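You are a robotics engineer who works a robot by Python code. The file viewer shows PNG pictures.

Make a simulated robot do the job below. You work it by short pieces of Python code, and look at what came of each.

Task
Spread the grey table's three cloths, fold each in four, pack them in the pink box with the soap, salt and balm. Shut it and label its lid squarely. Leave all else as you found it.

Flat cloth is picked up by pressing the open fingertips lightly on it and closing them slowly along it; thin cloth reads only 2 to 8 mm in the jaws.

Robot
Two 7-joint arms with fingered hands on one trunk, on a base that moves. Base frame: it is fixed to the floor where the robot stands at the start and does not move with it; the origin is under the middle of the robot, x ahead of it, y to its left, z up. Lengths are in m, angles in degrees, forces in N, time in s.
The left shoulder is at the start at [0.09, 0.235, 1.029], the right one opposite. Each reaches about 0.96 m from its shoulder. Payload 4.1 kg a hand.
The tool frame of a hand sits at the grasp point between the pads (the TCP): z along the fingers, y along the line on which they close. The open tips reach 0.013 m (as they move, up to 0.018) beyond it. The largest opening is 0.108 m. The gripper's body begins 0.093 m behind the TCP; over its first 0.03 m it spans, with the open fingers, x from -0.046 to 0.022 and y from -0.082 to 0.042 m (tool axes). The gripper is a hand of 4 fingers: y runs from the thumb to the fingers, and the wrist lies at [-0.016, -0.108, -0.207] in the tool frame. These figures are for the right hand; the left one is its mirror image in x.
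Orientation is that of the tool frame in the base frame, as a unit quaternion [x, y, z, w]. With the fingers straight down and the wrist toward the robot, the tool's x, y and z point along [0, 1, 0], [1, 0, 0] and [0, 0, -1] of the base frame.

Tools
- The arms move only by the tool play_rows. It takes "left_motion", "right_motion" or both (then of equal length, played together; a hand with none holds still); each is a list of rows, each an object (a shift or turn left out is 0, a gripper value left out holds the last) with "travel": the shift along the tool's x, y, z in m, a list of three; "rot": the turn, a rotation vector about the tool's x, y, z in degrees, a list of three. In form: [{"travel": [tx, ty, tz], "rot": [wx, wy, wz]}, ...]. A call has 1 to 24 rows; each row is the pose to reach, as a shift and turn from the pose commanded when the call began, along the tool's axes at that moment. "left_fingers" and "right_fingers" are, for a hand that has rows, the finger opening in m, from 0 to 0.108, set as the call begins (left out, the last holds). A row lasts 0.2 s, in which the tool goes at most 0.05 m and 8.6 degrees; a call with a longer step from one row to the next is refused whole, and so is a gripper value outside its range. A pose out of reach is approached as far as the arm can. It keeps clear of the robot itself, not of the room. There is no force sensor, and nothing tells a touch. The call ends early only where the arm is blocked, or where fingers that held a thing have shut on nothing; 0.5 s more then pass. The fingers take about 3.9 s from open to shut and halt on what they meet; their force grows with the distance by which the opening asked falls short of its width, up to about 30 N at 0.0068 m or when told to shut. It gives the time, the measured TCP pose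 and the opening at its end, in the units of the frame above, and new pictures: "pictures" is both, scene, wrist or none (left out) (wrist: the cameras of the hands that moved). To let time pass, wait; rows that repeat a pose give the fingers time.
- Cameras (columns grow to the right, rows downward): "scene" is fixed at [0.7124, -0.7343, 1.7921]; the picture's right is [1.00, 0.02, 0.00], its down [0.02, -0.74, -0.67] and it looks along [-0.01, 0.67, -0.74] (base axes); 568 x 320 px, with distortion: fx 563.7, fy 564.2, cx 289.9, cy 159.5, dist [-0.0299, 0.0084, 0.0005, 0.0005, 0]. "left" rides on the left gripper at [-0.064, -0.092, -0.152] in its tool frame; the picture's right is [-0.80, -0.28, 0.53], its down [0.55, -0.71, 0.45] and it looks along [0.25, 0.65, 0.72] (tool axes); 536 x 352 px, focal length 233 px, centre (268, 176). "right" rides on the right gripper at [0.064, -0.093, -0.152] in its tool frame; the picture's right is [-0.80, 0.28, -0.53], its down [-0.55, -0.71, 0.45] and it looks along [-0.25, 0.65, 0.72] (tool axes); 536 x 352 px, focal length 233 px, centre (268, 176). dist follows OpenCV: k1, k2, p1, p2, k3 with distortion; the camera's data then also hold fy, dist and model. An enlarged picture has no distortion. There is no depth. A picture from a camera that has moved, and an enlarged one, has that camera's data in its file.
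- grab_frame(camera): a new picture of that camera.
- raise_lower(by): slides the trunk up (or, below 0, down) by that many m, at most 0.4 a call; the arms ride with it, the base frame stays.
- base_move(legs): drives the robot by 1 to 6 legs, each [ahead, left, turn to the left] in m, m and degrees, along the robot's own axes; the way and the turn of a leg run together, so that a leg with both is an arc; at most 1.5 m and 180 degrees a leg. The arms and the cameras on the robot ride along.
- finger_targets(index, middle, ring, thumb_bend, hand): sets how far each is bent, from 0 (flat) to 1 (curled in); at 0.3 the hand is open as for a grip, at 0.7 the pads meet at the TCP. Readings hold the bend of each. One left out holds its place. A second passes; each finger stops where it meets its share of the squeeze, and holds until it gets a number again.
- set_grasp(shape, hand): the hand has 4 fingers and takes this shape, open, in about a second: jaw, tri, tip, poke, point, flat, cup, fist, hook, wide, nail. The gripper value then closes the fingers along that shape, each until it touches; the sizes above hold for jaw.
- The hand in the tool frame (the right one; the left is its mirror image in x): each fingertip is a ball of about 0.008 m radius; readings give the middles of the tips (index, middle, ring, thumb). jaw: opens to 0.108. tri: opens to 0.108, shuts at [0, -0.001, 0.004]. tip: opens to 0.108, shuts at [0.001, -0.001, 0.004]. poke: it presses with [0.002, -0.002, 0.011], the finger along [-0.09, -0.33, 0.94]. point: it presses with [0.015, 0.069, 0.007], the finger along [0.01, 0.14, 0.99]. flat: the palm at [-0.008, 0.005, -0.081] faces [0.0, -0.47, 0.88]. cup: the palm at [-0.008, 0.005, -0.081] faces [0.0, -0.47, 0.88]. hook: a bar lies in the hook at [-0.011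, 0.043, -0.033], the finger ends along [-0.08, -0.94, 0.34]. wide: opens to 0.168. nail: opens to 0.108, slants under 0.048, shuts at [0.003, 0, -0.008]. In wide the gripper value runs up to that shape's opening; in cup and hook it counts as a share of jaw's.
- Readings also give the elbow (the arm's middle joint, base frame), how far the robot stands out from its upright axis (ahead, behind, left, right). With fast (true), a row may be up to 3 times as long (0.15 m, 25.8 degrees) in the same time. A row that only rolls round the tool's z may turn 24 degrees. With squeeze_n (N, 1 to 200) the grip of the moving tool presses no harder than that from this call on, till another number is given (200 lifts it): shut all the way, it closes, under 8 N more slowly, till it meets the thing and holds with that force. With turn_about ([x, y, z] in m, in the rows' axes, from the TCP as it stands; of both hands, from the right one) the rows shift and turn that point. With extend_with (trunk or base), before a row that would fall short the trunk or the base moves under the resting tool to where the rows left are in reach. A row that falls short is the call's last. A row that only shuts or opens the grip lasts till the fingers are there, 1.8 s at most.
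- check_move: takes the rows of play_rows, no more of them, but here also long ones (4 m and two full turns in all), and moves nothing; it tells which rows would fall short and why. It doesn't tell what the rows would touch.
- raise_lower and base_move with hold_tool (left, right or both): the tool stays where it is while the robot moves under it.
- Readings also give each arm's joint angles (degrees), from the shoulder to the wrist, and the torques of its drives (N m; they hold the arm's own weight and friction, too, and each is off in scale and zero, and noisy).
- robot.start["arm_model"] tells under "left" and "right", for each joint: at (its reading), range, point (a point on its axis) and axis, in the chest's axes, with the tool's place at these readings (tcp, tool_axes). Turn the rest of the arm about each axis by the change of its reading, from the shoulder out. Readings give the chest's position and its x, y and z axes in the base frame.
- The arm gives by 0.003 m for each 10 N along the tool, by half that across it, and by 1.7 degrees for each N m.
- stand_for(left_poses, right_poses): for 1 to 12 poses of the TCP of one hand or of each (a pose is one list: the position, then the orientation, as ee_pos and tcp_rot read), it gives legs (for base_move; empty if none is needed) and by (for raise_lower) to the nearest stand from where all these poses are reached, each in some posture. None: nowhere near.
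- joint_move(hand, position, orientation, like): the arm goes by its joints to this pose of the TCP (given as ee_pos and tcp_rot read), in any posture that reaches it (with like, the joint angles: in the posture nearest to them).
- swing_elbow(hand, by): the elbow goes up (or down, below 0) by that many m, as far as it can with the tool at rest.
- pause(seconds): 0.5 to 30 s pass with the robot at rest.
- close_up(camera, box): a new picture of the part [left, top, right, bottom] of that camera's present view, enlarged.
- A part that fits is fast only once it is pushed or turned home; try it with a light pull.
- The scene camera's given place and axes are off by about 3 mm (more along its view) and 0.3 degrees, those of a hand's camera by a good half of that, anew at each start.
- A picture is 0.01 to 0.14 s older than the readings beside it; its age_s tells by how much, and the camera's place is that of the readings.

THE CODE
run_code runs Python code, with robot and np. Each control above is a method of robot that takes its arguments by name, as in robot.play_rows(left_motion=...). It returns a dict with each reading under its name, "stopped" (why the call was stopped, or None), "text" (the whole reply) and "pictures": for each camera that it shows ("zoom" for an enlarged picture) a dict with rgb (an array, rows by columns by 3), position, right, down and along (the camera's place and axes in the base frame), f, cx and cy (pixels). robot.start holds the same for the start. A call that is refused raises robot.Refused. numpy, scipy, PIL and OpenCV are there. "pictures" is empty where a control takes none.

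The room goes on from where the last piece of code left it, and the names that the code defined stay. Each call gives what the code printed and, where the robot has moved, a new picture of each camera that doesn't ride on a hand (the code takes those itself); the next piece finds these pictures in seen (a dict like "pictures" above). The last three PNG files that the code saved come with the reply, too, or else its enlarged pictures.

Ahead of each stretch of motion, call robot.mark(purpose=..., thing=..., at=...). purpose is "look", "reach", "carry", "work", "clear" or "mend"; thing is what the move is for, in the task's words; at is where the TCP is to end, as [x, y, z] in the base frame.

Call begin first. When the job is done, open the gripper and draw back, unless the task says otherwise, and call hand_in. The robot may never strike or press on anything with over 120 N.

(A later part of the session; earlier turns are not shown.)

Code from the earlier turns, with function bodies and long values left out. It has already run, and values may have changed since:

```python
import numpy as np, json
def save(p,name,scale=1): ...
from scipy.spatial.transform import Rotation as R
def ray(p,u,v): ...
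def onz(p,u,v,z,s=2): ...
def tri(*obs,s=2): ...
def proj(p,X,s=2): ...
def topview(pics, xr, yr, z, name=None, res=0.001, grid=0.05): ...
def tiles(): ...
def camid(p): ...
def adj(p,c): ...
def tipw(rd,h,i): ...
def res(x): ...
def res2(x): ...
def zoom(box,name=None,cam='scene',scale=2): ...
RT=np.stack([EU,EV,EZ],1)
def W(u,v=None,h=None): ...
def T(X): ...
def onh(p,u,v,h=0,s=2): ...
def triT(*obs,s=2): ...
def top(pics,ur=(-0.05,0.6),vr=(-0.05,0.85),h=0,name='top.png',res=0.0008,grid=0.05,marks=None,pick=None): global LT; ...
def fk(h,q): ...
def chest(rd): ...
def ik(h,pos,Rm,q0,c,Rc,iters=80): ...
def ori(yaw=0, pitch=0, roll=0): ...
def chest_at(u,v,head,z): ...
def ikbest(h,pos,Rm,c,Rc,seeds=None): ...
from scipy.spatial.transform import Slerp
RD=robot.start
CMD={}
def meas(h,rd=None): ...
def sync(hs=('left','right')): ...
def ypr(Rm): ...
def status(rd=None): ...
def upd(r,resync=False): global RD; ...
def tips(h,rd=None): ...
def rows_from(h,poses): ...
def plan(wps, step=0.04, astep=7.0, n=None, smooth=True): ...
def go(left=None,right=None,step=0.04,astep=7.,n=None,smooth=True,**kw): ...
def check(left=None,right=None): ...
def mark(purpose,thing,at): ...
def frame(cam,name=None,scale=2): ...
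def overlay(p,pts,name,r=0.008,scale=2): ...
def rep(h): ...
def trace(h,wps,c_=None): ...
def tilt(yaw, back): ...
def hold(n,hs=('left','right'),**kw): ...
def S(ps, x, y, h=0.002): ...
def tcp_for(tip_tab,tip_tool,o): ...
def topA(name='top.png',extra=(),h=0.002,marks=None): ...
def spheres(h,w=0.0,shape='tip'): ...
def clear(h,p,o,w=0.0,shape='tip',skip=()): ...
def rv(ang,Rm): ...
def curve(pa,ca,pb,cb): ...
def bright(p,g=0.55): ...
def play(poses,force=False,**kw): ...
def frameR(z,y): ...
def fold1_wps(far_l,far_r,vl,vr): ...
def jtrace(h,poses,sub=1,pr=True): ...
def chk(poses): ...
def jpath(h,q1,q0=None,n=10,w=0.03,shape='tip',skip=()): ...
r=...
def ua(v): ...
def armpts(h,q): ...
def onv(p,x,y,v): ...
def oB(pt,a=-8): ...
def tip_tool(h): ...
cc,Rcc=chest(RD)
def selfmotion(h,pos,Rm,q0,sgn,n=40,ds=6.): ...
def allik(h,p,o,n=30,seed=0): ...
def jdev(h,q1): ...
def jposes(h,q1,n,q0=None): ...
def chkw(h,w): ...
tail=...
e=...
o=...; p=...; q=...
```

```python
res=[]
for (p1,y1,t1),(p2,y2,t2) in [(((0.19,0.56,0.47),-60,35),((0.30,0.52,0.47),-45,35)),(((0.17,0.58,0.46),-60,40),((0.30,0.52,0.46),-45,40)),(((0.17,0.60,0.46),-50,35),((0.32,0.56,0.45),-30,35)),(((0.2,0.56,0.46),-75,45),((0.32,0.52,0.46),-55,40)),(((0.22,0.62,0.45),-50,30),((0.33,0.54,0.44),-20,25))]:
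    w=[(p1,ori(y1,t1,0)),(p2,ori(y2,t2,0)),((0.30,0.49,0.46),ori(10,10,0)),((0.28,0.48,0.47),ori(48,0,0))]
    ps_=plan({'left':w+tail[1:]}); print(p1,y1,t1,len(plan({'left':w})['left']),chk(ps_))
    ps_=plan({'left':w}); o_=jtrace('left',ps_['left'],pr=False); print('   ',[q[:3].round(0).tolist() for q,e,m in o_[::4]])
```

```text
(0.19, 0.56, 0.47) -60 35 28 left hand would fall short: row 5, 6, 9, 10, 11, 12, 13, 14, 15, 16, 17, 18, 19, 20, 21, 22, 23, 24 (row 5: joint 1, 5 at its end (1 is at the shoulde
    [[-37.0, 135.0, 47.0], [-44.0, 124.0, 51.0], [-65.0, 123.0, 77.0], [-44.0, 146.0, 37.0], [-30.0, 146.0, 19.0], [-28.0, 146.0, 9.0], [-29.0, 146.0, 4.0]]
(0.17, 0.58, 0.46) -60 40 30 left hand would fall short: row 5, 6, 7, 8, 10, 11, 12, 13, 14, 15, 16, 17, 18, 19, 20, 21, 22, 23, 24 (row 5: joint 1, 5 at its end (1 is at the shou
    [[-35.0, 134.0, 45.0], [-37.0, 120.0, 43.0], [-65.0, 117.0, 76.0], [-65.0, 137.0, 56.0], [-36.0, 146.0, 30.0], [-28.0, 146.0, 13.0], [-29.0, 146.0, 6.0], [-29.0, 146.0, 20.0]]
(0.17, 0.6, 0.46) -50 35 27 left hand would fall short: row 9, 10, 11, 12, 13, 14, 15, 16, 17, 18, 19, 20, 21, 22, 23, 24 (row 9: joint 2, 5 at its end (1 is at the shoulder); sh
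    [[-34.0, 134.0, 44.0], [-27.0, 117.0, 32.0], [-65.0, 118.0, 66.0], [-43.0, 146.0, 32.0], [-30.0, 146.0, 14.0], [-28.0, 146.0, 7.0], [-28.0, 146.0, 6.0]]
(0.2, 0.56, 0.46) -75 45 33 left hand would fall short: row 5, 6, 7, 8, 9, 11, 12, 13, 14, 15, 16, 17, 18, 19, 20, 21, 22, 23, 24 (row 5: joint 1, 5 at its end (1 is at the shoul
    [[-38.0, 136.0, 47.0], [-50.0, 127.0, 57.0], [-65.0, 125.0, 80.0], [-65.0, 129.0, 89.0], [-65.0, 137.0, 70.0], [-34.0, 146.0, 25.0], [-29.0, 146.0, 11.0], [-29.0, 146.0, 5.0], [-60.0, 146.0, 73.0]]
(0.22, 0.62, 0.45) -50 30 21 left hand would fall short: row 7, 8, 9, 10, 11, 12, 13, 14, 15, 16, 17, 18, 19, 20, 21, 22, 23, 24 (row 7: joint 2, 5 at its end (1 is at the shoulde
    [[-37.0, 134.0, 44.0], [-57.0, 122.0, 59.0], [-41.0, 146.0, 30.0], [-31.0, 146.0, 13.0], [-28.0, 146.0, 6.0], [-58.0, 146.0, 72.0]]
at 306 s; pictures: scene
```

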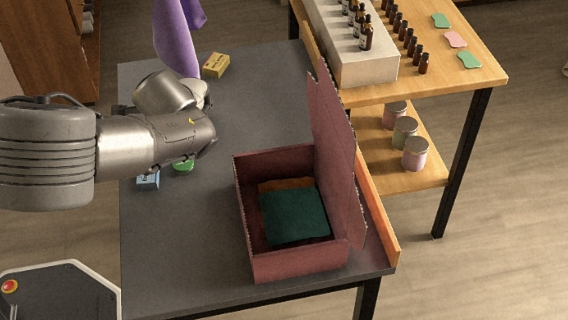

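```python
cands=[]
for p,yw in [((0.19,0.66,0.48),-10),((0.19,0.70,0.47),-10),((0.20,0.68,0.44),-15),((0.22,0.64,0.44),-15)]:
    o=ori(yw,0,0); q,e,m,P=ik('left',W(np.array(p)),o,np.array([55,95,-40,122,85,-60,40.]),cc,Rcc,iters=10)
    for qq,el in selfmotion('left',W(np.array(p)),o,q,-1,n=9)[::4]:
        tilt=max(np.degrees(np.arccos(-(RT.T@oo)[2,2])) for pp,oo in jposes('left',qq,10)); print(p,yw,qq.round(0),jdev('left',qq),round(tilt))
    cands.append((p,o,q))
for w in [[((0.15,0.65,0.47),ori(-25,0,0)),((0.11,0.705,0.38),ori(-25,0,0)),((0.20,0.64,0.38),ori(-25,0,0)),((0.32,0.56,0.42),ori(-10,0,0))],
          [((0.15,0.65,0.46),ori(-25,0,0)),((0.12,0.70,0.41),ori(-25,0,0)),((0.22,0.62,0.40),ori(-25,-10,0)),((0.32,0.56,0.42),ori(-10,0,0))],
          [((0.17,0.62,0.45),ori(-25,0,0)),((0.16,0.66,0.38),ori(-25,0,0)),((0.25,0.62,0.39),ori(-25,0,0)),((0.32,0.56,0.42),ori(-10,0,0))],
          [((0.15,0.65,0.46),ori(-25,5,0)),((0.14,0.68,0.42),ori(-25,18,0)),((0.24,0.62,0.42),ori(-15,12,0)),((0.32,0.56,0.42),ori(0,0,0))]]:
    ps_=plan({'left':w+[((0.30,0.5,0.46),ori(45,0,0))]+tail[1:]}); print(chk(ps_))
    ps_=plan({'left':w}); o_=jtrace('left',ps_['left'],pr=False); print('   ',[q[:3].round(0).tolist() for q,e,m in o_[::2]])
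```

```text
code139:5: RuntimeWarning: invalid value encountered in arccos
  tilt=max(np.degrees(np.arccos(-(RT.T@oo)[2,2])) for pp,oo in jposes('left',qq,10)); print(p,yw,qq.round(0),jdev('left',qq),round(tilt))
(0.19, 0.66, 0.48) -10 [ 61.  94. -39. 127.  85. -71.  44.] (np.float64(0.087), array([0.19, 0.66, 0.48])) 7
(0.19, 0.66, 0.48) -10 [ 49.  87. -22. 126.  82. -80.  43.] (np.float64(0.089), array([0.19, 0.66, 0.48])) 7
(0.19, 0.66, 0.48) -10 [ 43.  75.  -9. 126.  77. -93.  41.] (np.float64(0.101), array([0.19, 0.66, 0.48])) 7
(0.19, 0.7, 0.47) -10 [ 57.  98. -39. 124.  87. -65.  38.] (np.float64(0.074), array([0.19, 0.7 , 0.47])) 7
(0.19, 0.7, 0.47) -10 [ 44.  93. -22. 124.  85. -73.  37.] (np.float64(0.073), array([0.19, 0.7 , 0.47])) 7
(0.19, 0.7, 0.47) -10 [ 37.  82.  -8. 123.  80. -86.  36.] (np.float64(0.082), array([0.19, 0.7 , 0.47])) 8
(0.2, 0.68, 0.44) -15 [ 55.  95. -41. 125.  84. -63.  36.] (np.float64(0.098), array([0.2 , 0.68, 0.44])) 7
(0.2, 0.68, 0.44) -15 [ 43.  89. -24. 124.  82. -71.  35.] (np.float64(0.098), array([0.2 , 0.68, 0.44])) 7
(0.2, 0.68, 0.44) -15 [ 37.  77. -10. 124.  78. -84.  32.] (np.float64(0.108), array([0.2 , 0.68, 0.44])) 8
(0.22, 0.64, 0.44) -15 [ 59.  88. -42. 124.  80. -68.  41.] (np.float64(0.13), array([0.22, 0.64, 0.44])) 8
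(0.22, 0.64, 0.44) -15 [ 48.  80. -26. 124.  77. -79.  39.] (np.float64(0.135), array([0.22, 0.64, 0.44])) 8
(0.22, 0.64, 0.44) -15 [ 43.  68. -12. 123.  72. -92.  35.] (np.float64(0.149), array([0.22, 0.64, 0.44])) 8
left hand would fall short: row 10, 11, 12, 13, 14, 15, 16, 17, 18, 19, 20, 21, 22, 23, 24 (row 10: joint 1, 2 at its end (1 is at the shoulder); shor
    [[-35.0, 134.0, 46.0], [-27.0, 124.0, 37.0], [-16.0, 112.0, 25.0], [-11.0, 98.0, 17.0], [-32.0, 127.0, 24.0], [-46.0, 139.0, 36.0], [-54.0, 146.0, 48.0]]
left hand would fall short: row 10, 11, 12, 13, 14, 15, 16, 17, 18, 19, 20, 21, 22, 23, 24 (row 10: joint 1, 2 at its end (1 is at the shoulder); shor
    [[-35.0, 134.0, 46.0], [-27.0, 124.0, 36.0], [-14.0, 108.0, 22.0], [-26.0, 124.0, 25.0], [-49.0, 141.0, 47.0], [-55.0, 146.0, 52.0]]
left hand would fall short: row 9, 10, 11, 12, 13, 14, 15, 16, 17, 18, 19, 20, 21, 22, 23, 24 (row 9: joint 1, 2 at its end (1 is at the shoulder); sh
    [[-35.0, 134.0, 46.0], [-31.0, 128.0, 37.0], [-31.0, 125.0, 24.0], [-41.0, 133.0, 32.0], [-52.0, 143.0, 43.0], [-60.0, 146.0, 57.0]]
left hand would fall short: row 9, 10, 11, 12, 13, 14, 15, 16, 17, 18, 19, 20, 21, 22, 23, 24 (row 9: joint 1, 2 at its end (1 is at the shoulder); sh
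    [[-33.0, 132.0, 44.0], [-23.0, 121.0, 32.0], [-13.0, 99.0, 21.0], [-3.0, 101.0, 5.0], [43.0, 82.0, -30.0], [65.0, 72.0, -51.0]]
at 306 s; pictures: scene
```

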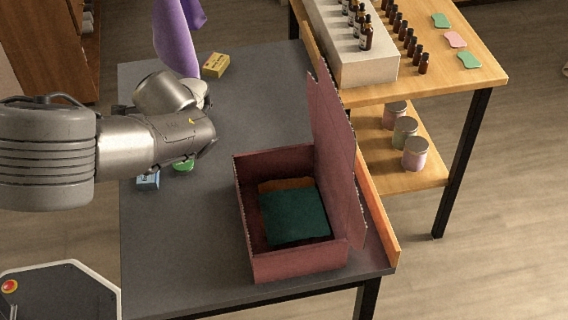

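```python
mark('mend','left arm posture, to spread the purple cloth',(0.19,0.66,0.48))
done=False
for p,o,q in cands[:2]:
    try:
        r=robot.joint_move(hand='left',position=W(np.array(p)).tolist(),orientation=R.from_matrix(o).as_quat().tolist(),like=q.round(1).tolist()); upd(r); sync(['left']); done=True; break
    except robot.Refused as e: print(p,e)
status()
if done:
    w=[((0.225,0.56,0.485),ori(20,0,0)),((0.24,0.48,0.49),ori(48,0,0))]
    print(chk(plan({'left':w+tail[1:]})))
```

```text
(0.19, 0.66, 0.48) it found no way there; nothing moved
(0.19, 0.7, 0.47) it found no way there; nothing moved
t 299.9 stopped None
  left T [0.1892 0.5194 0.48  ] ypr [-25.1  -0.    0. ] err [-0.0008 -0.0006  0.    ] w 0.0 tip q [-34.3, 139.5, 46.5, 125.0, 99.6, -36.1, 43.5]
  right T [0.1893 0.2698 0.2197] ypr [70.3  8.2 -0.1] err [-0.0007 -0.0002 -0.0003] w 0.0192 tip q [91.7, 52.3, -114.8, 102.5, -48.4, 7.1, 138.2]
at 306 s; pictures: scene
```

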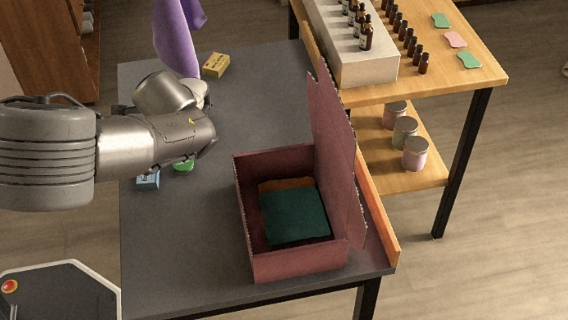

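```python
import itertools,time
ok=[]; t0=time.time()
for (p1,t1,y1),(p2,t2,y2) in itertools.product([((0.15,0.64,0.44),30,-10),((0.14,0.66,0.42),25,-20),((0.17,0.60,0.45),40,0),((0.19,0.62,0.44),40,-10),((0.13,0.68,0.40),20,-10)],[((0.27,0.58,0.43),30,0),((0.30,0.56,0.43),35,10),((0.28,0.60,0.41),20,10)]):
    w=[(p1,ori(y1,t1,0)),(p2,ori(y2,t2,0)),((0.31,0.51,0.45),ori(30,12,0)),((0.30,0.48,0.46),ori(48,0,0))]
    t=chk(plan({'left':w+tail[1:]})); print(p1,t1,y1,p2,t2,y2,len(plan({'left':w})['left']),t[:60],t[t.find('('):][:40])
    if t.startswith('every'): ok.append(w)
print(time.time()-t0)
```

```text
(0.15, 0.64, 0.44) 30 -10 (0.27, 0.58, 0.43) 30 0 18 left hand would fall short: row 10, 11, 12, 13, 14, 15, 16,  (row 10: joint 1, 2 at its end (1 is at 
(0.15, 0.64, 0.44) 30 -10 (0.3, 0.56, 0.43) 35 10 19 left hand would fall short: row 9, 10, 11, 12, 13, 14, 15, 1 (row 9: joint 1, 2 at its end (1 is at t
(0.15, 0.64, 0.44) 30 -10 (0.28, 0.6, 0.41) 20 10 15 left hand would fall short: row 9, 10, 11, 12, 13, 14, 15, 1 (row 9: joint 1, 2 at its end (1 is at t
(0.14, 0.66, 0.42) 25 -20 (0.27, 0.58, 0.43) 30 0 23 every row is in reach h
(0.14, 0.66, 0.42) 25 -20 (0.3, 0.56, 0.43) 35 10 23 every row is in reach h
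(0.14, 0.66, 0.42) 25 -20 (0.28, 0.6, 0.41) 20 10 20 every row is in reach h
(0.17, 0.6, 0.45) 40 0 (0.27, 0.58, 0.43) 30 0 19 left hand would fall short: row 10, 11, 12, 13, 14, 15, 16,  (row 10: joint 1, 2 at its end (1 is at 
(0.17, 0.6, 0.45) 40 0 (0.3, 0.56, 0.43) 35 10 20 left hand would fall short: row 10, 11, 12, 13, 14, 15, 16,  (row 10: joint 1, 2 at its end (1 is at 
(0.17, 0.6, 0.45) 40 0 (0.28, 0.6, 0.41) 20 10 17 left hand would fall short: row 10, 11, 12, 13, 14, 15, 16,  (row 10: joint 1, 2 at its end (1 is at 
(0.19, 0.62, 0.44) 40 -10 (0.27, 0.58, 0.43) 30 0 18 left hand would fall short: row 10, 11, 12, 13, 14, 15, 16,  (row 10: joint 1, 2 at its end (1 is at 
(0.19, 0.62, 0.44) 40 -10 (0.3, 0.56, 0.43) 35 10 19 left hand would fall short: row 9, 10, 11, 12, 13, 14, 15, 1 (row 9: joint 1, 2 at its end (1 is at t
(0.19, 0.62, 0.44) 40 -10 (0.28, 0.6, 0.41) 20 10 17 left hand would fall short: row 10, 11, 12, 13, 14, 15, 16,  (row 10: joint 1, 2 at its end (1 is at 
(0.13, 0.68, 0.4) 20 -10 (0.27, 0.58, 0.43) 30 0 26 every row is in reach h
(0.13, 0.68, 0.4) 20 -10 (0.3, 0.56, 0.43) 35 10 25 every row is in reach h
(0.13, 0.68, 0.4) 20 -10 (0.28, 0.6, 0.41) 20 10 22 every row is in reach h
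3.586728811264038
at 306 s; pictures: scene
```

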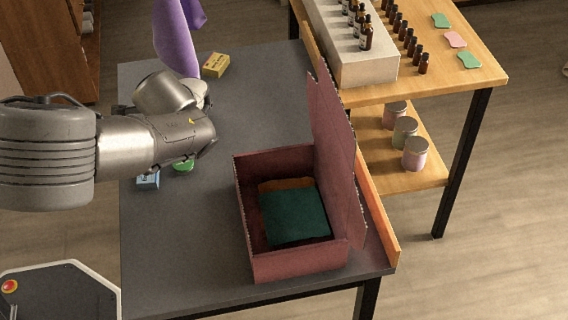

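```python
w1=[((0.16,0.61,0.455),ori(-22,13,0)),((0.135,0.67,0.412),ori(-18,25,0))]
w2=[((0.28,0.595,0.425),ori(8,23,0)),((0.305,0.515,0.45),ori(30,12,0)),((0.295,0.48,0.46),ori(48,0,0))]
t=chk(plan({'left':w1+w2+tail[1:]})); print(t); assert t.startswith('every')
go(left=w1,step=0.03,astep=6); print(RD['left_joint angles'])
t=chk(plan({'left':w2+tail[1:]})); print(t); assert t.startswith('every')
mark('work','spread the purple cloth',w2[-1][0])
go(left=w2,step=[.028,.025,.018],astep=5)
status()
pr=frame('right','r0.png'); pl=frame('left','l0.png'); zs=zoom([150,0,310,130],'z0.png')
```

```text
every row is in reach
[-38.8, 96.1, 30.3, 140.2, 39.9, -28.8, 58.3]
every row is in reach
t 312.4 stopped None
  left T [0.2947 0.4788 0.4593] ypr [47.9  0.4  0.3] err [-0.0003 -0.0012 -0.0007] w 0.0 tip q [89.0, 51.0, -66.0, 109.2, 67.8, -115.4, 116.0]
  right T [0.1896 0.2692 0.2195] ypr [70.3  8.2 -0.1] err [-0.0004 -0.0008 -0.0005] w 0.0192 tip q [91.9, 52.3, -115.1, 102.7, -48.2, 6.9, 138.0]
at 313 s; pictures: scene, r0.png, l0.png, z0.png
```

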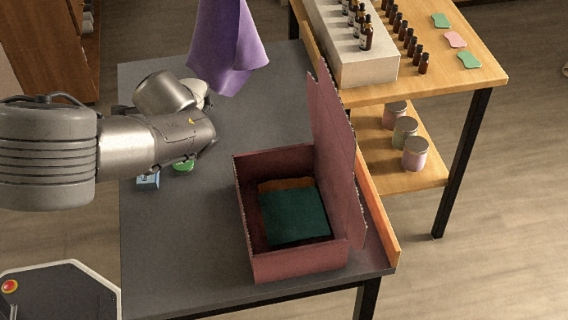

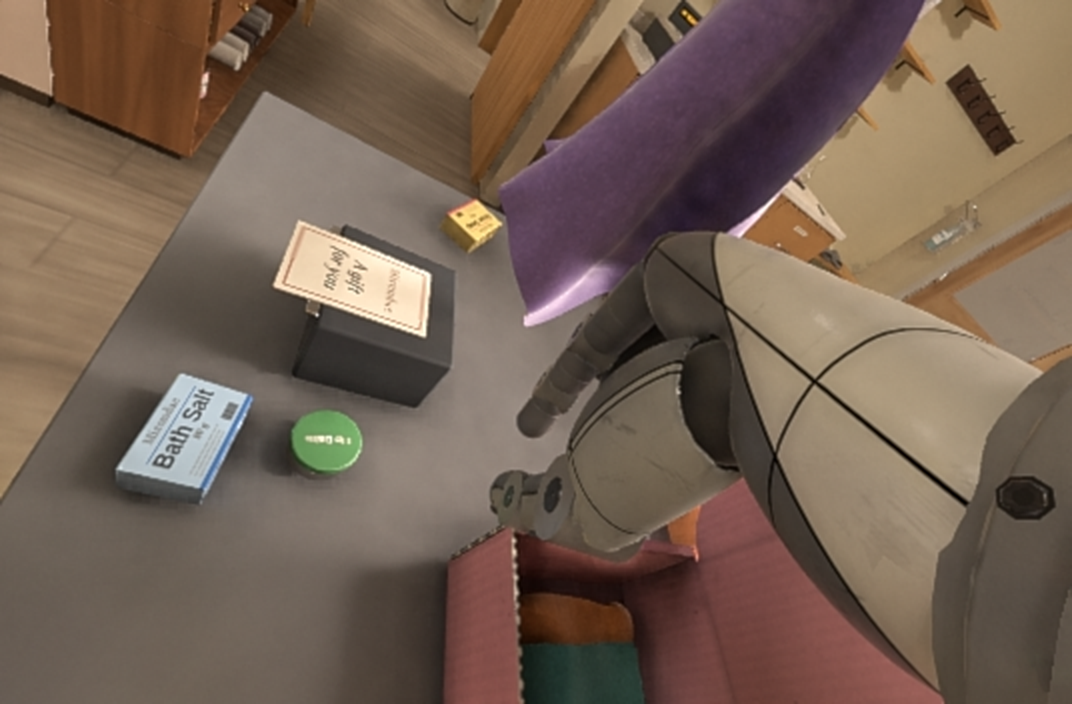

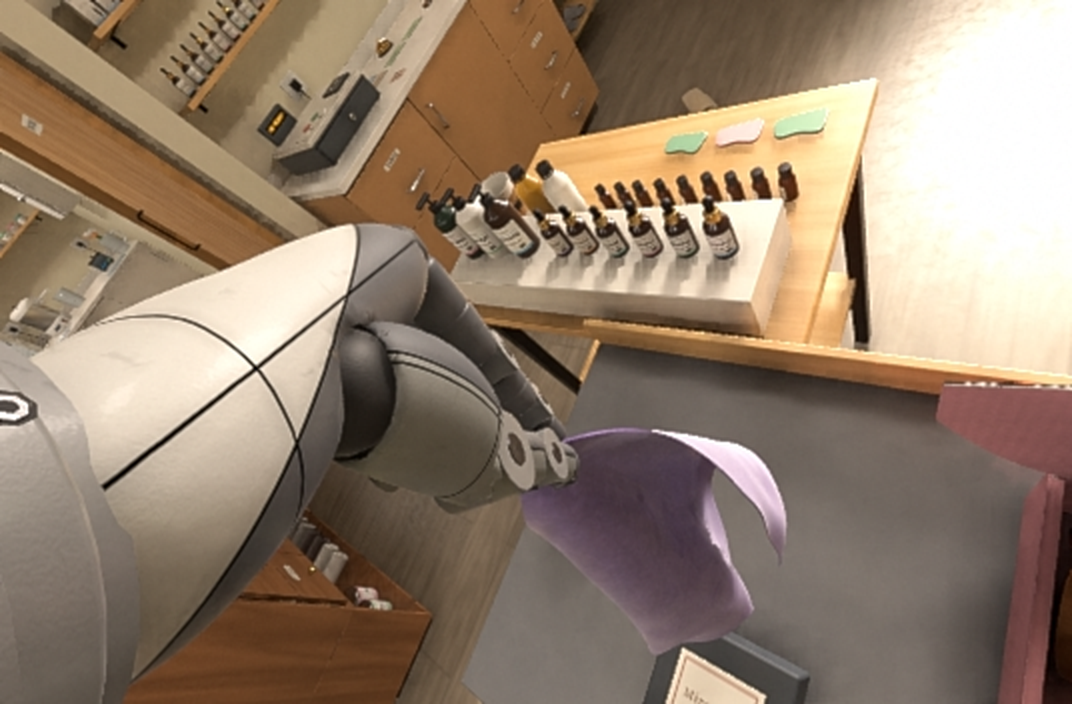

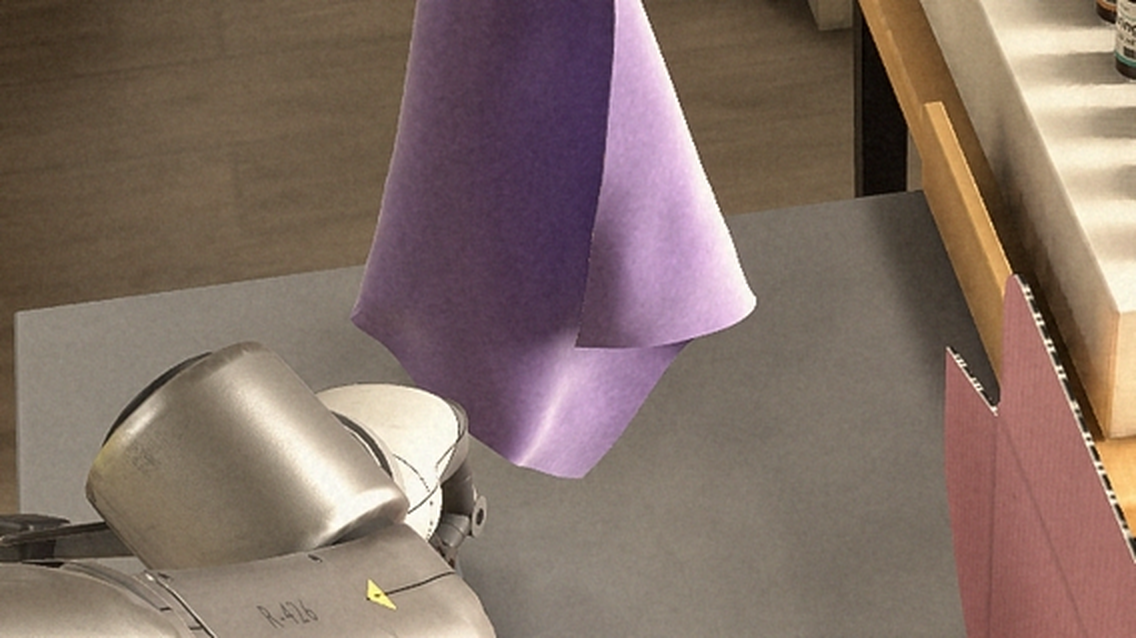

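```python
zl=zoom([310,200,420,300],'zl.png',cam='left'); zs=zoom([205,10,285,85],'zs.png'); zr=zoom([300,0,480,130],'zr.png',cam='right')
```

```text
at 316 s; pictures: zl.png, zs.png, zr.png
```

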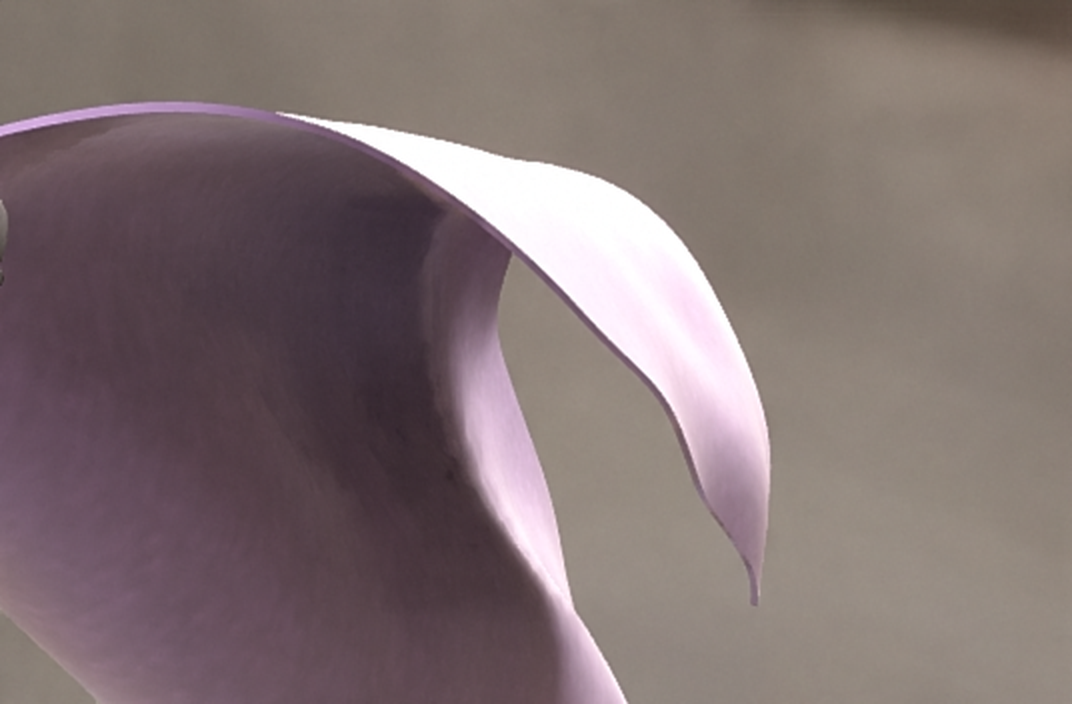

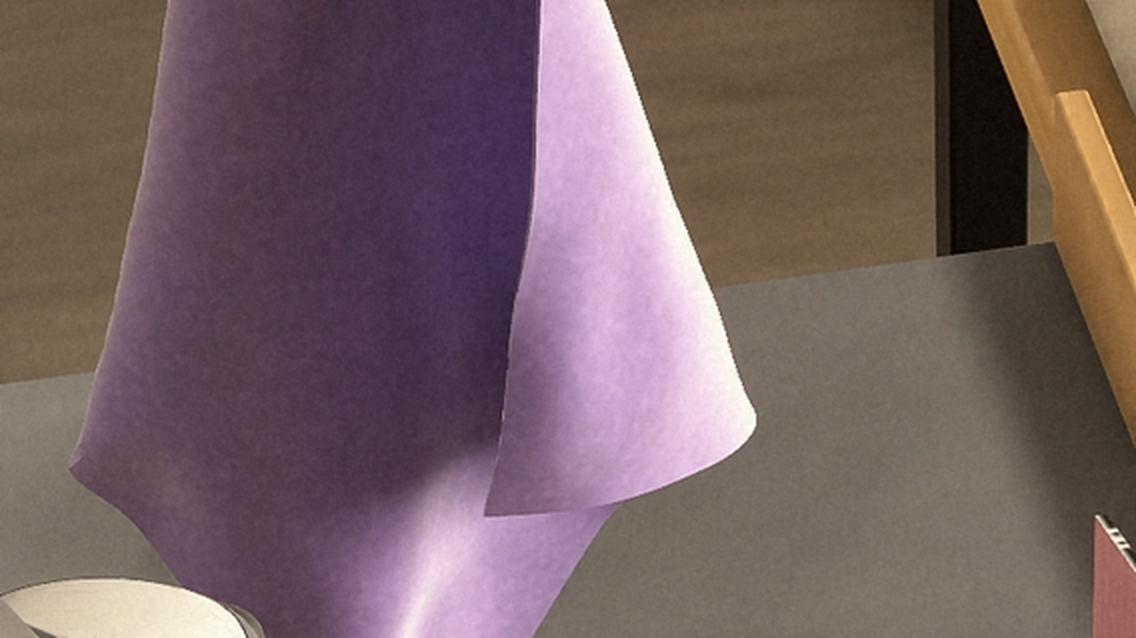

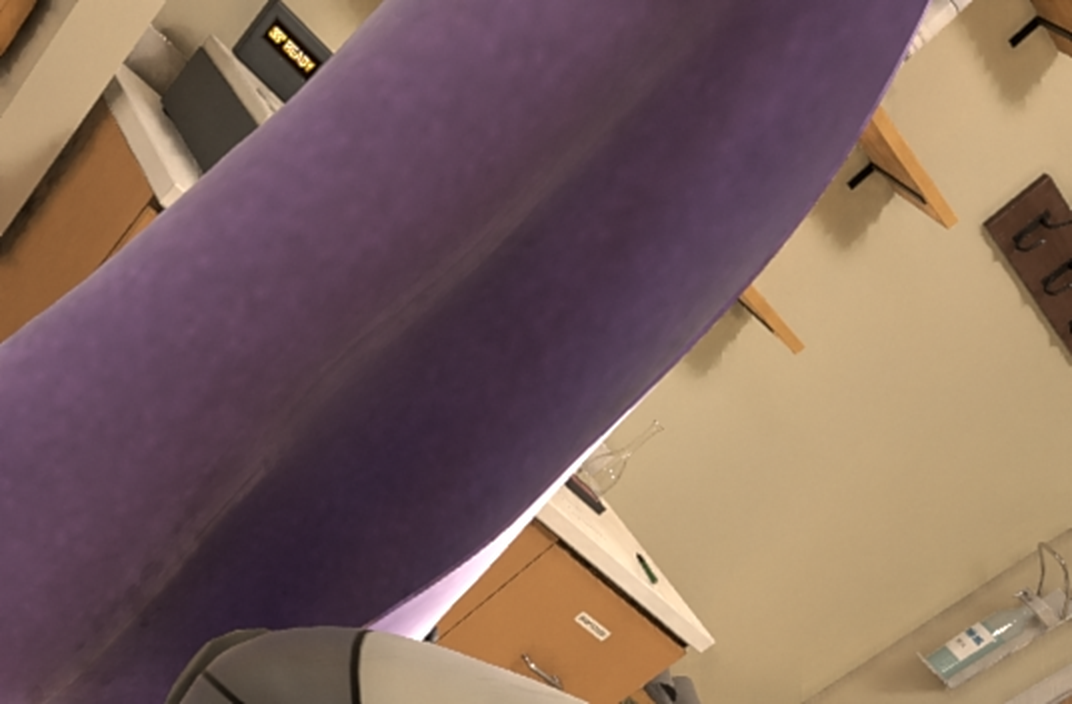

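```python
print(triT((zl,756,604),(zs,485,516)))
print('bottom edge'); curve(zs,[(520,516),(560,513),(620,502),(700,467)],zl,[(758,600),(766,540),(771,460),(760,390),(735,330),(690,250),(620,185),(540,162)])
print('upper edge'); curve(zs,[(491,475),(502,410),(512,320),(530,225)],zl,[(754,600),(747,560),(700,490),(665,400),(600,335),(510,245),(400,165),(280,115)])
```

```text
(array([0.2991, 0.4221, 0.217 ]), [0.0003, 0.0003])
bottom edge
   (520, 516) [0.3079 0.4231 0.2146] 0.0 19
   (560, 513) [0.3182 0.4249 0.2123] 0.0001 40
   (620, 502) [0.3345 0.4297 0.2093] 0.0001 72
   (700, 467) [0.3585 0.4462 0.2038] 0.0001 127
upper edge
   (491, 475) [0.3013 0.4215 0.2302] 0.0 9
   (502, 410) [0.3057 0.4221 0.2495] 0.0 33
   (512, 320) [0.3107 0.426  0.2734] 0.0 56
   (530, 225) [0.3173 0.4278 0.2994] 0.0001 78
at 316 s; pictures: none, as the robot has not moved
```

```python
print(triT((pl,652,652),(zs,70,468)))
oH=frameR((0.87,0.44,-0.2),(0.45,-0.89,0))
pG=tcp_for((0.3135,0.4235,0.2265),(0,0,0.004),oH)
mid=Slerp([0,1],R.from_matrix([CMD['right'][1],oH]))
Ra=[((0.195,0.31,0.235),mid(0.5).as_matrix()),(pG+(-0.075,-0.025,0.004),oH),(pG+(-0.036,-0.005,0.001),oH)]
s2=Slerp([0,1],R.from_matrix([oH,ori(18,0,0)]))
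Rb=[(pG,oH),((0.275,0.33,0.295),s2(0.4).as_matrix()),((0.22,0.228,0.365),s2(0.85).as_matrix()),((0.21,0.07,0.33),ori(18,0,0)),((0.24,0.028,0.277),ori(18,0,0))]
Lb=[((0.275,0.50,0.45),ori(20,0,0)),((0.225,0.455,0.39),ori(-10,0,0)),((0.21,0.30,0.33),ori(-18,0,0)),((0.24,0.26,0.277),ori(-18,0,0))]
ps_=plan({'right':Ra+Rb}); print(len(ps_['right']),chk(ps_)); _=jtrace('right',ps_['right'],3)
print([clear('right',p,o,0.035)[0] for p,o in Ra+Rb])
ps_=plan({'left':Lb}); print(chk(ps_)); _=jtrace('left',ps_['left'],3)
```

```text
(array([0.1981, 0.506 , 0.1851]), [0.0023, 0.0023])
41 every row is in reach
    [  90.   54. -117.  108.  -26.   -2.  119.] 0.000
    [ 63.  57. -91. 119.   1. -21.  89.] 0.000
    [ 38.  48. -66. 121.  -4. -34.  87.] 0.000
    [ 20.  30. -51. 120. -16. -41.  87.] 0.000
    [  7.   9. -43. 114. -34. -41.  93.] 0.000
    [  5.  -1. -43. 104. -59. -45. 121.] 0.000
    [ 12.  -8. -48.  91. -70. -63. 149.] 0.000
    [ 27. -12. -45.  71. -67. -66. 162.] 0.000
    [ 25.  -5. -45.  91. -48. -65. 127.] 0.000
    [ 29.   6. -42. 111. -24. -76.  96.] 0.000
    [ 38.  16. -40. 123.  -0. -91.  80.] 0.000
    [ 59.  45. -55. 132.  33. -88.  90.] 0.000
    [ 70.  67. -67. 135.  49. -71.  80.] 0.000
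    [ 63.  78. -67. 131.  54. -60.  60.] 0.000
[(0.145, 'boxF', 4), (0.129, 'disp', 18), (0.122, 'disp', 18), (0.115, 'wings', 0), (0.134, 'lid', 1), (0.179, 'lid', 1), (0.183, 'lid', 2), (0.153, 'lid', 2)]
every row is in reach
    [106.  58. -91. 112.  77. -94. 115.] 0.000
    [104.  66. -90. 120.  71. -82.  99.] 0.000
    [ 94.  71. -83. 129.  64. -74.  86.] 0.000
    [ 86.  64. -80. 132.  58. -71.  81.] 0.000
    [ 87.  47. -83. 126.  51. -74.  87.] 0.000
at 316 s; pictures: scene
```

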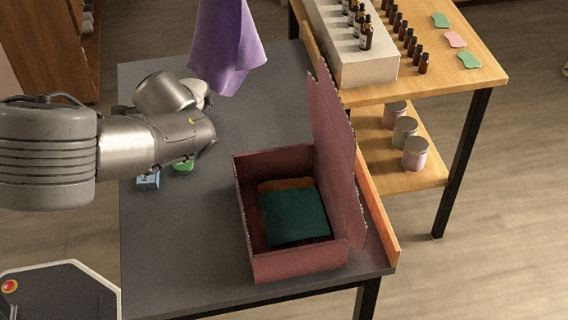

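```python
mark('reach','purple cloth, hanging corner',pG)
go(right=Ra,rf=0.034,step=[.04,.035,.02],astep=8)
status(); print(tips('right')); print(T(np.array(RD['right_elbow'])))
zl=zoom([290,190,470,330],'zl.png',cam='left'); zs=zoom([185,10,285,95],'zs.png'); pr=frame('right','r0.png')
```

```text
t 320.2 stopped None
  left T [0.2941 0.4801 0.46  ] ypr [47.6  0.4  0.2] err [-0.0009  0.0001  0.    ] w 0.0 tip q [88.9, 50.9, -65.9, 109.2, 67.7, -115.4, 115.9]
  right T [0.2728 0.417  0.2281] ypr [-63.    0.   78.1] err [-0.0012  0.0003 -0.0002] w 0.0343 tip q [35.7, -0.2, -66.1, 80.8, -48.5, -86.4, 169.8]
[[0.2873 0.3962 0.227 ]
 [0.2255 0.397  0.2293]
 [0.2122 0.3943 0.2144]
 [0.2643 0.4408 0.2257]]
[-0.0737  0.1084  0.205 ]
at 321 s; pictures: scene, zl.png, zs.png, r0.png
```

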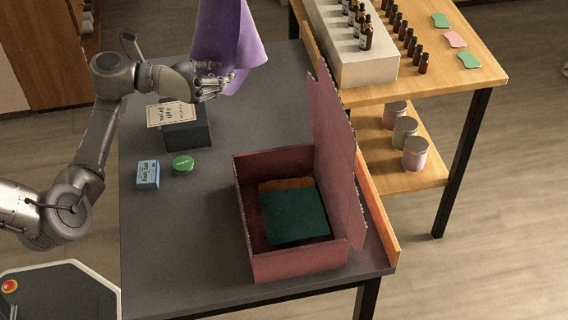

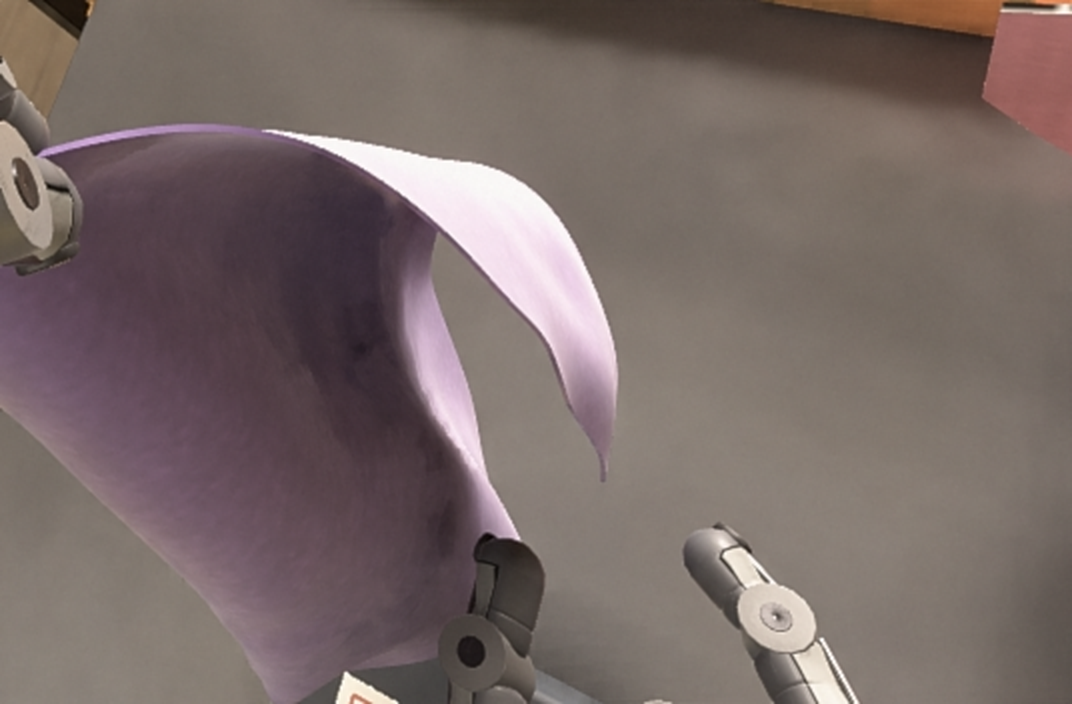

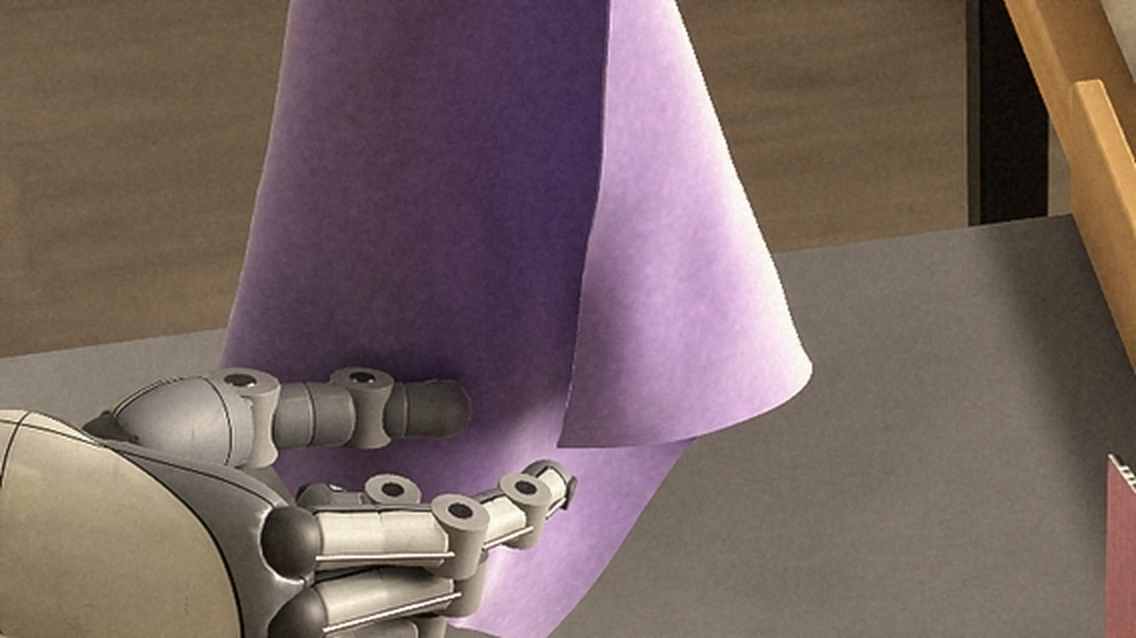

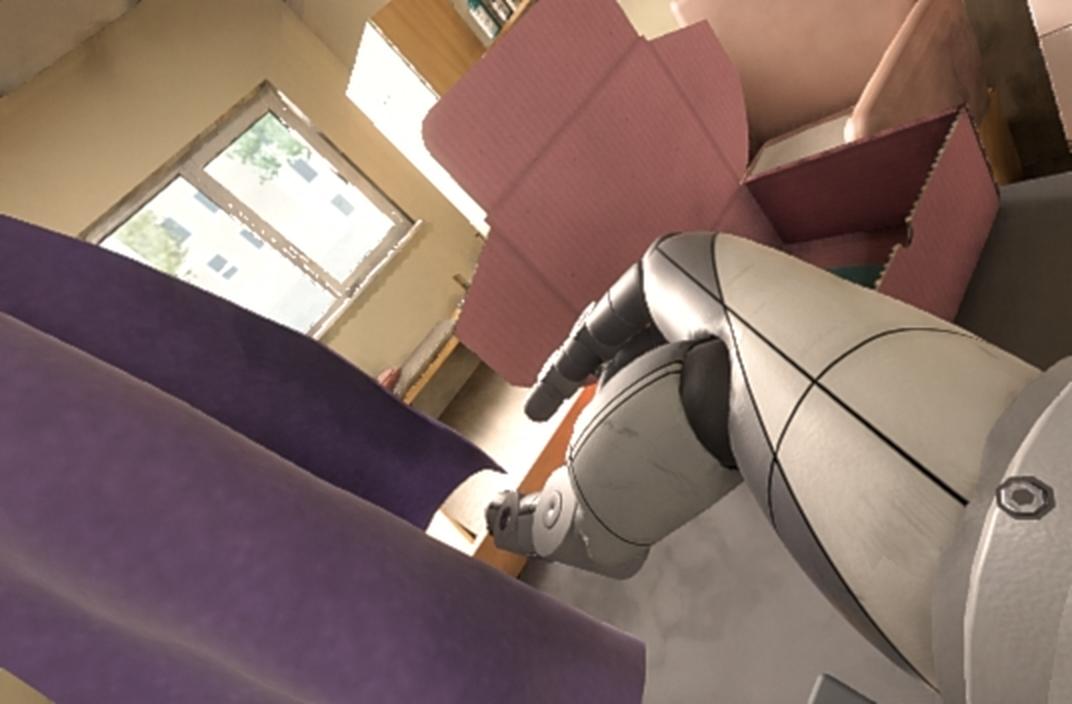

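```python
C_,r_=triT((zl,603,481),(zs,557,447),(pr,508,472)); print(C_,r_)
assert np.linalg.norm(C_-(0.2991,0.4221,0.217))<0.005
pG=tcp_for(C_+(0.0150,0.0014,0.0098),(0,0,0.004),oH)
Rb[0]=(pG,oH); t=chk(plan({'right':Rb})); print(t); assert t.startswith('every')
go(right=[(pG,oH)],n=3)
hold(7,hs=('right',),rf=0,squeeze_n=15)
status(); print(tips('right'))
zl=zoom([290,190,470,330],'zl.png',cam='left'); zs=zoom([185,10,285,95],'zs.png')
```

```text
[0.2965 0.4273 0.216 ] [0.0012, 0.0008, 0.0006]
Traceback (most recent call last):
  File "code147", line 2, in <module>
    assert np.linalg.norm(C_-(0.2991,0.4221,0.217))<0.005
           ^^^^^^^^^^^^^^^^^^^^^^^^^^^^^^^^^^^^^^^^^^^^^^
AssertionError
at 321 s; pictures: none, as the robot has not moved
```

```python
pG=tcp_for(C_+(0.0152,0.001,0.010),(0,0,0.004),oH)
Rb[0]=(pG,oH); t=chk(plan({'right':Rb})); print(t); assert t.startswith('every')
go(right=[(pG,oH)],n=3)
hold(7,hs=('right',),rf=0,squeeze_n=15)
status(); print(tips('right'))
zl=zoom([290,190,470,330],'zl.png',cam='left'); zs=zoom([185,10,285,95],'zs.png')
```

```text
every row is in reach
t 326.9 stopped None
  left T [0.2947 0.4796 0.4595] ypr [48.2  0.3  0.2] err [-0.0003 -0.0004 -0.0005] w 0.0 tip q [88.9, 50.7, -65.9, 109.0, 67.8, -115.6, 116.3]
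  right T [0.3078 0.4266 0.2264] ypr [-63.    0.   78.1] err [-0.0004 -0.     -0.0004] w 0.0 tip q [38.9, -2.0, -63.9, 73.7, -47.0, -82.4, 171.7]
[[0.3139 0.4251 0.2274]
 [0.2495 0.4004 0.2304]
 [0.2382 0.3972 0.2149]
 [0.3075 0.4362 0.2263]]
at 328 s; pictures: scene, zl.png, zs.png
```

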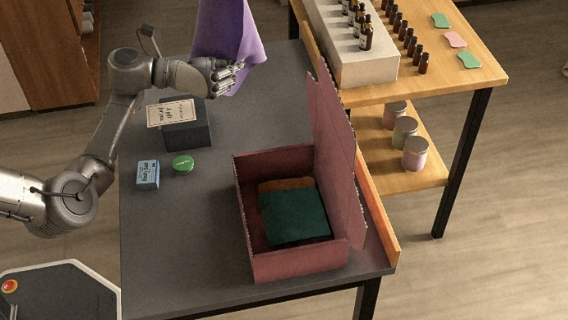

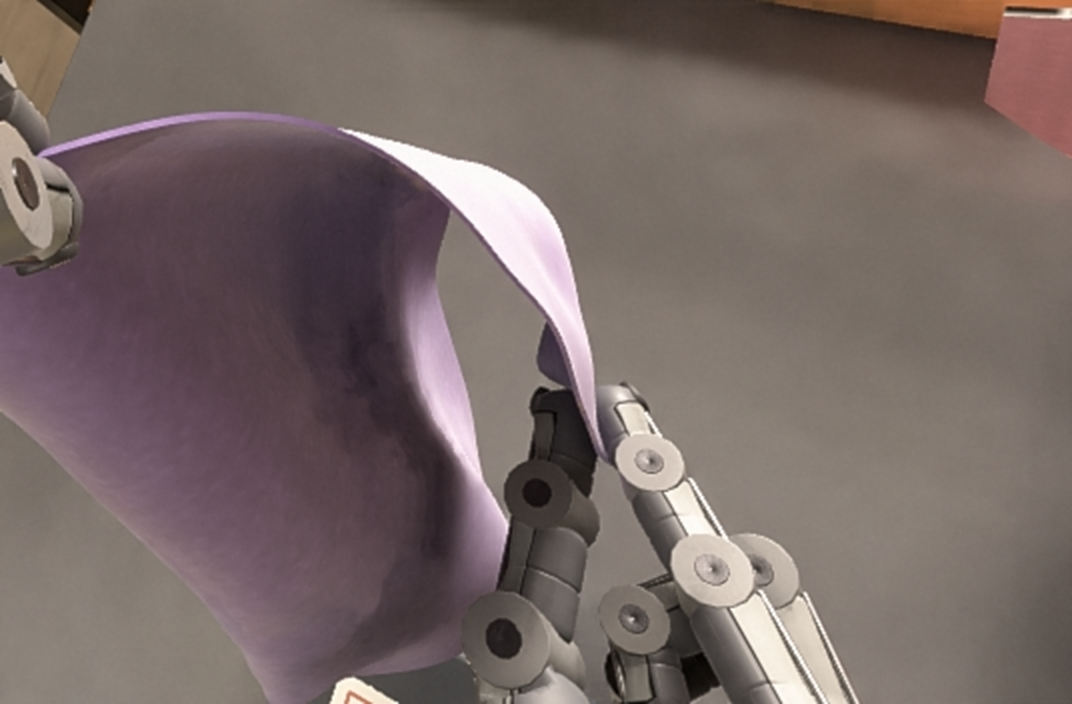

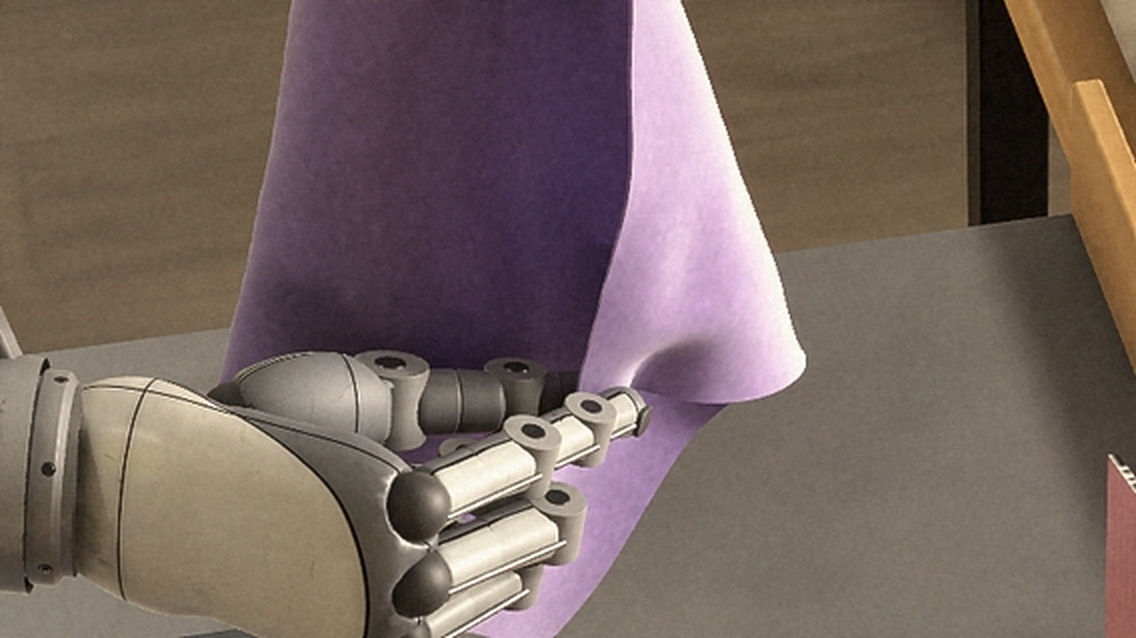

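```python
mark('work','spread the purple cloth',(0.24,0.145,0.277))
Lb=[((0.278,0.497,0.45),ori(20,0,0)),((0.225,0.455,0.392),ori(-10,0,0)),((0.205,0.305,0.335),ori(-18,0,0)),((0.232,0.263,0.285),ori(-18,0,0))]
Rb2=[((0.277,0.335,0.295),s2(0.4).as_matrix()),((0.22,0.23,0.365),s2(0.85).as_matrix()),((0.205,0.075,0.335),ori(18,0,0)),((0.232,0.031,0.285),ori(18,0,0))]
ps_=plan({'left':Lb,'right':Rb2},step=[.025,.028,.028,.016],astep=6)
print([round(np.linalg.norm(a[0]+0.004*a[1][:,2]-b[0]-0.004*b[1][:,2]),3) for a,b in zip(ps_['left'],ps_['right'])])
assert max(np.linalg.norm(a[0]+0.004*a[1][:,2]-b[0]-0.004*b[1][:,2]) for a,b in zip(ps_['left'],ps_['right']))<0.238
play(ps_)
status()
pl=frame('left','l0.png'); pr=frame('right','r0.png'); z=zoom([120,100,340,320],'z0.png')
```

```text
[np.float64(0.231), np.float64(0.227), np.float64(0.224), np.float64(0.221), np.float64(0.22), np.float64(0.22), np.float64(0.221), np.float64(0.222), np.float64(0.222), np.float64(0.219), np.float64(0.217), np.float64(0.216), np.float64(0.216), np.float64(0.218), np.float64(0.222), np.float64(0.229), np.float64(0.232), np.float64(0.233), np.float64(0.232), np.float64(0.23), np.float64(0.23), np.float64(0.23), np.float64(0.231), np.float64(0.232), np.float64(0.232), np.float64(0.232)]
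t 334.9 stopped None
  left T [0.232  0.2633 0.2838] ypr [-18.2   0.1   0.4] err [-0.      0.0003 -0.0012] w 0.0 tip q [78.3, 37.9, -79.1, 118.1, 44.3, -77.8, 83.4]
  right T [0.2328 0.0306 0.2843] ypr [18.1  0.2  0.1] err [ 0.0008 -0.0004 -0.0007] w 0.0 tip q [47.1, 72.0, -50.0, 127.6, 52.5, -65.3, 51.4]
at 336 s; pictures: scene, l0.png, r0.png, z0.png
```

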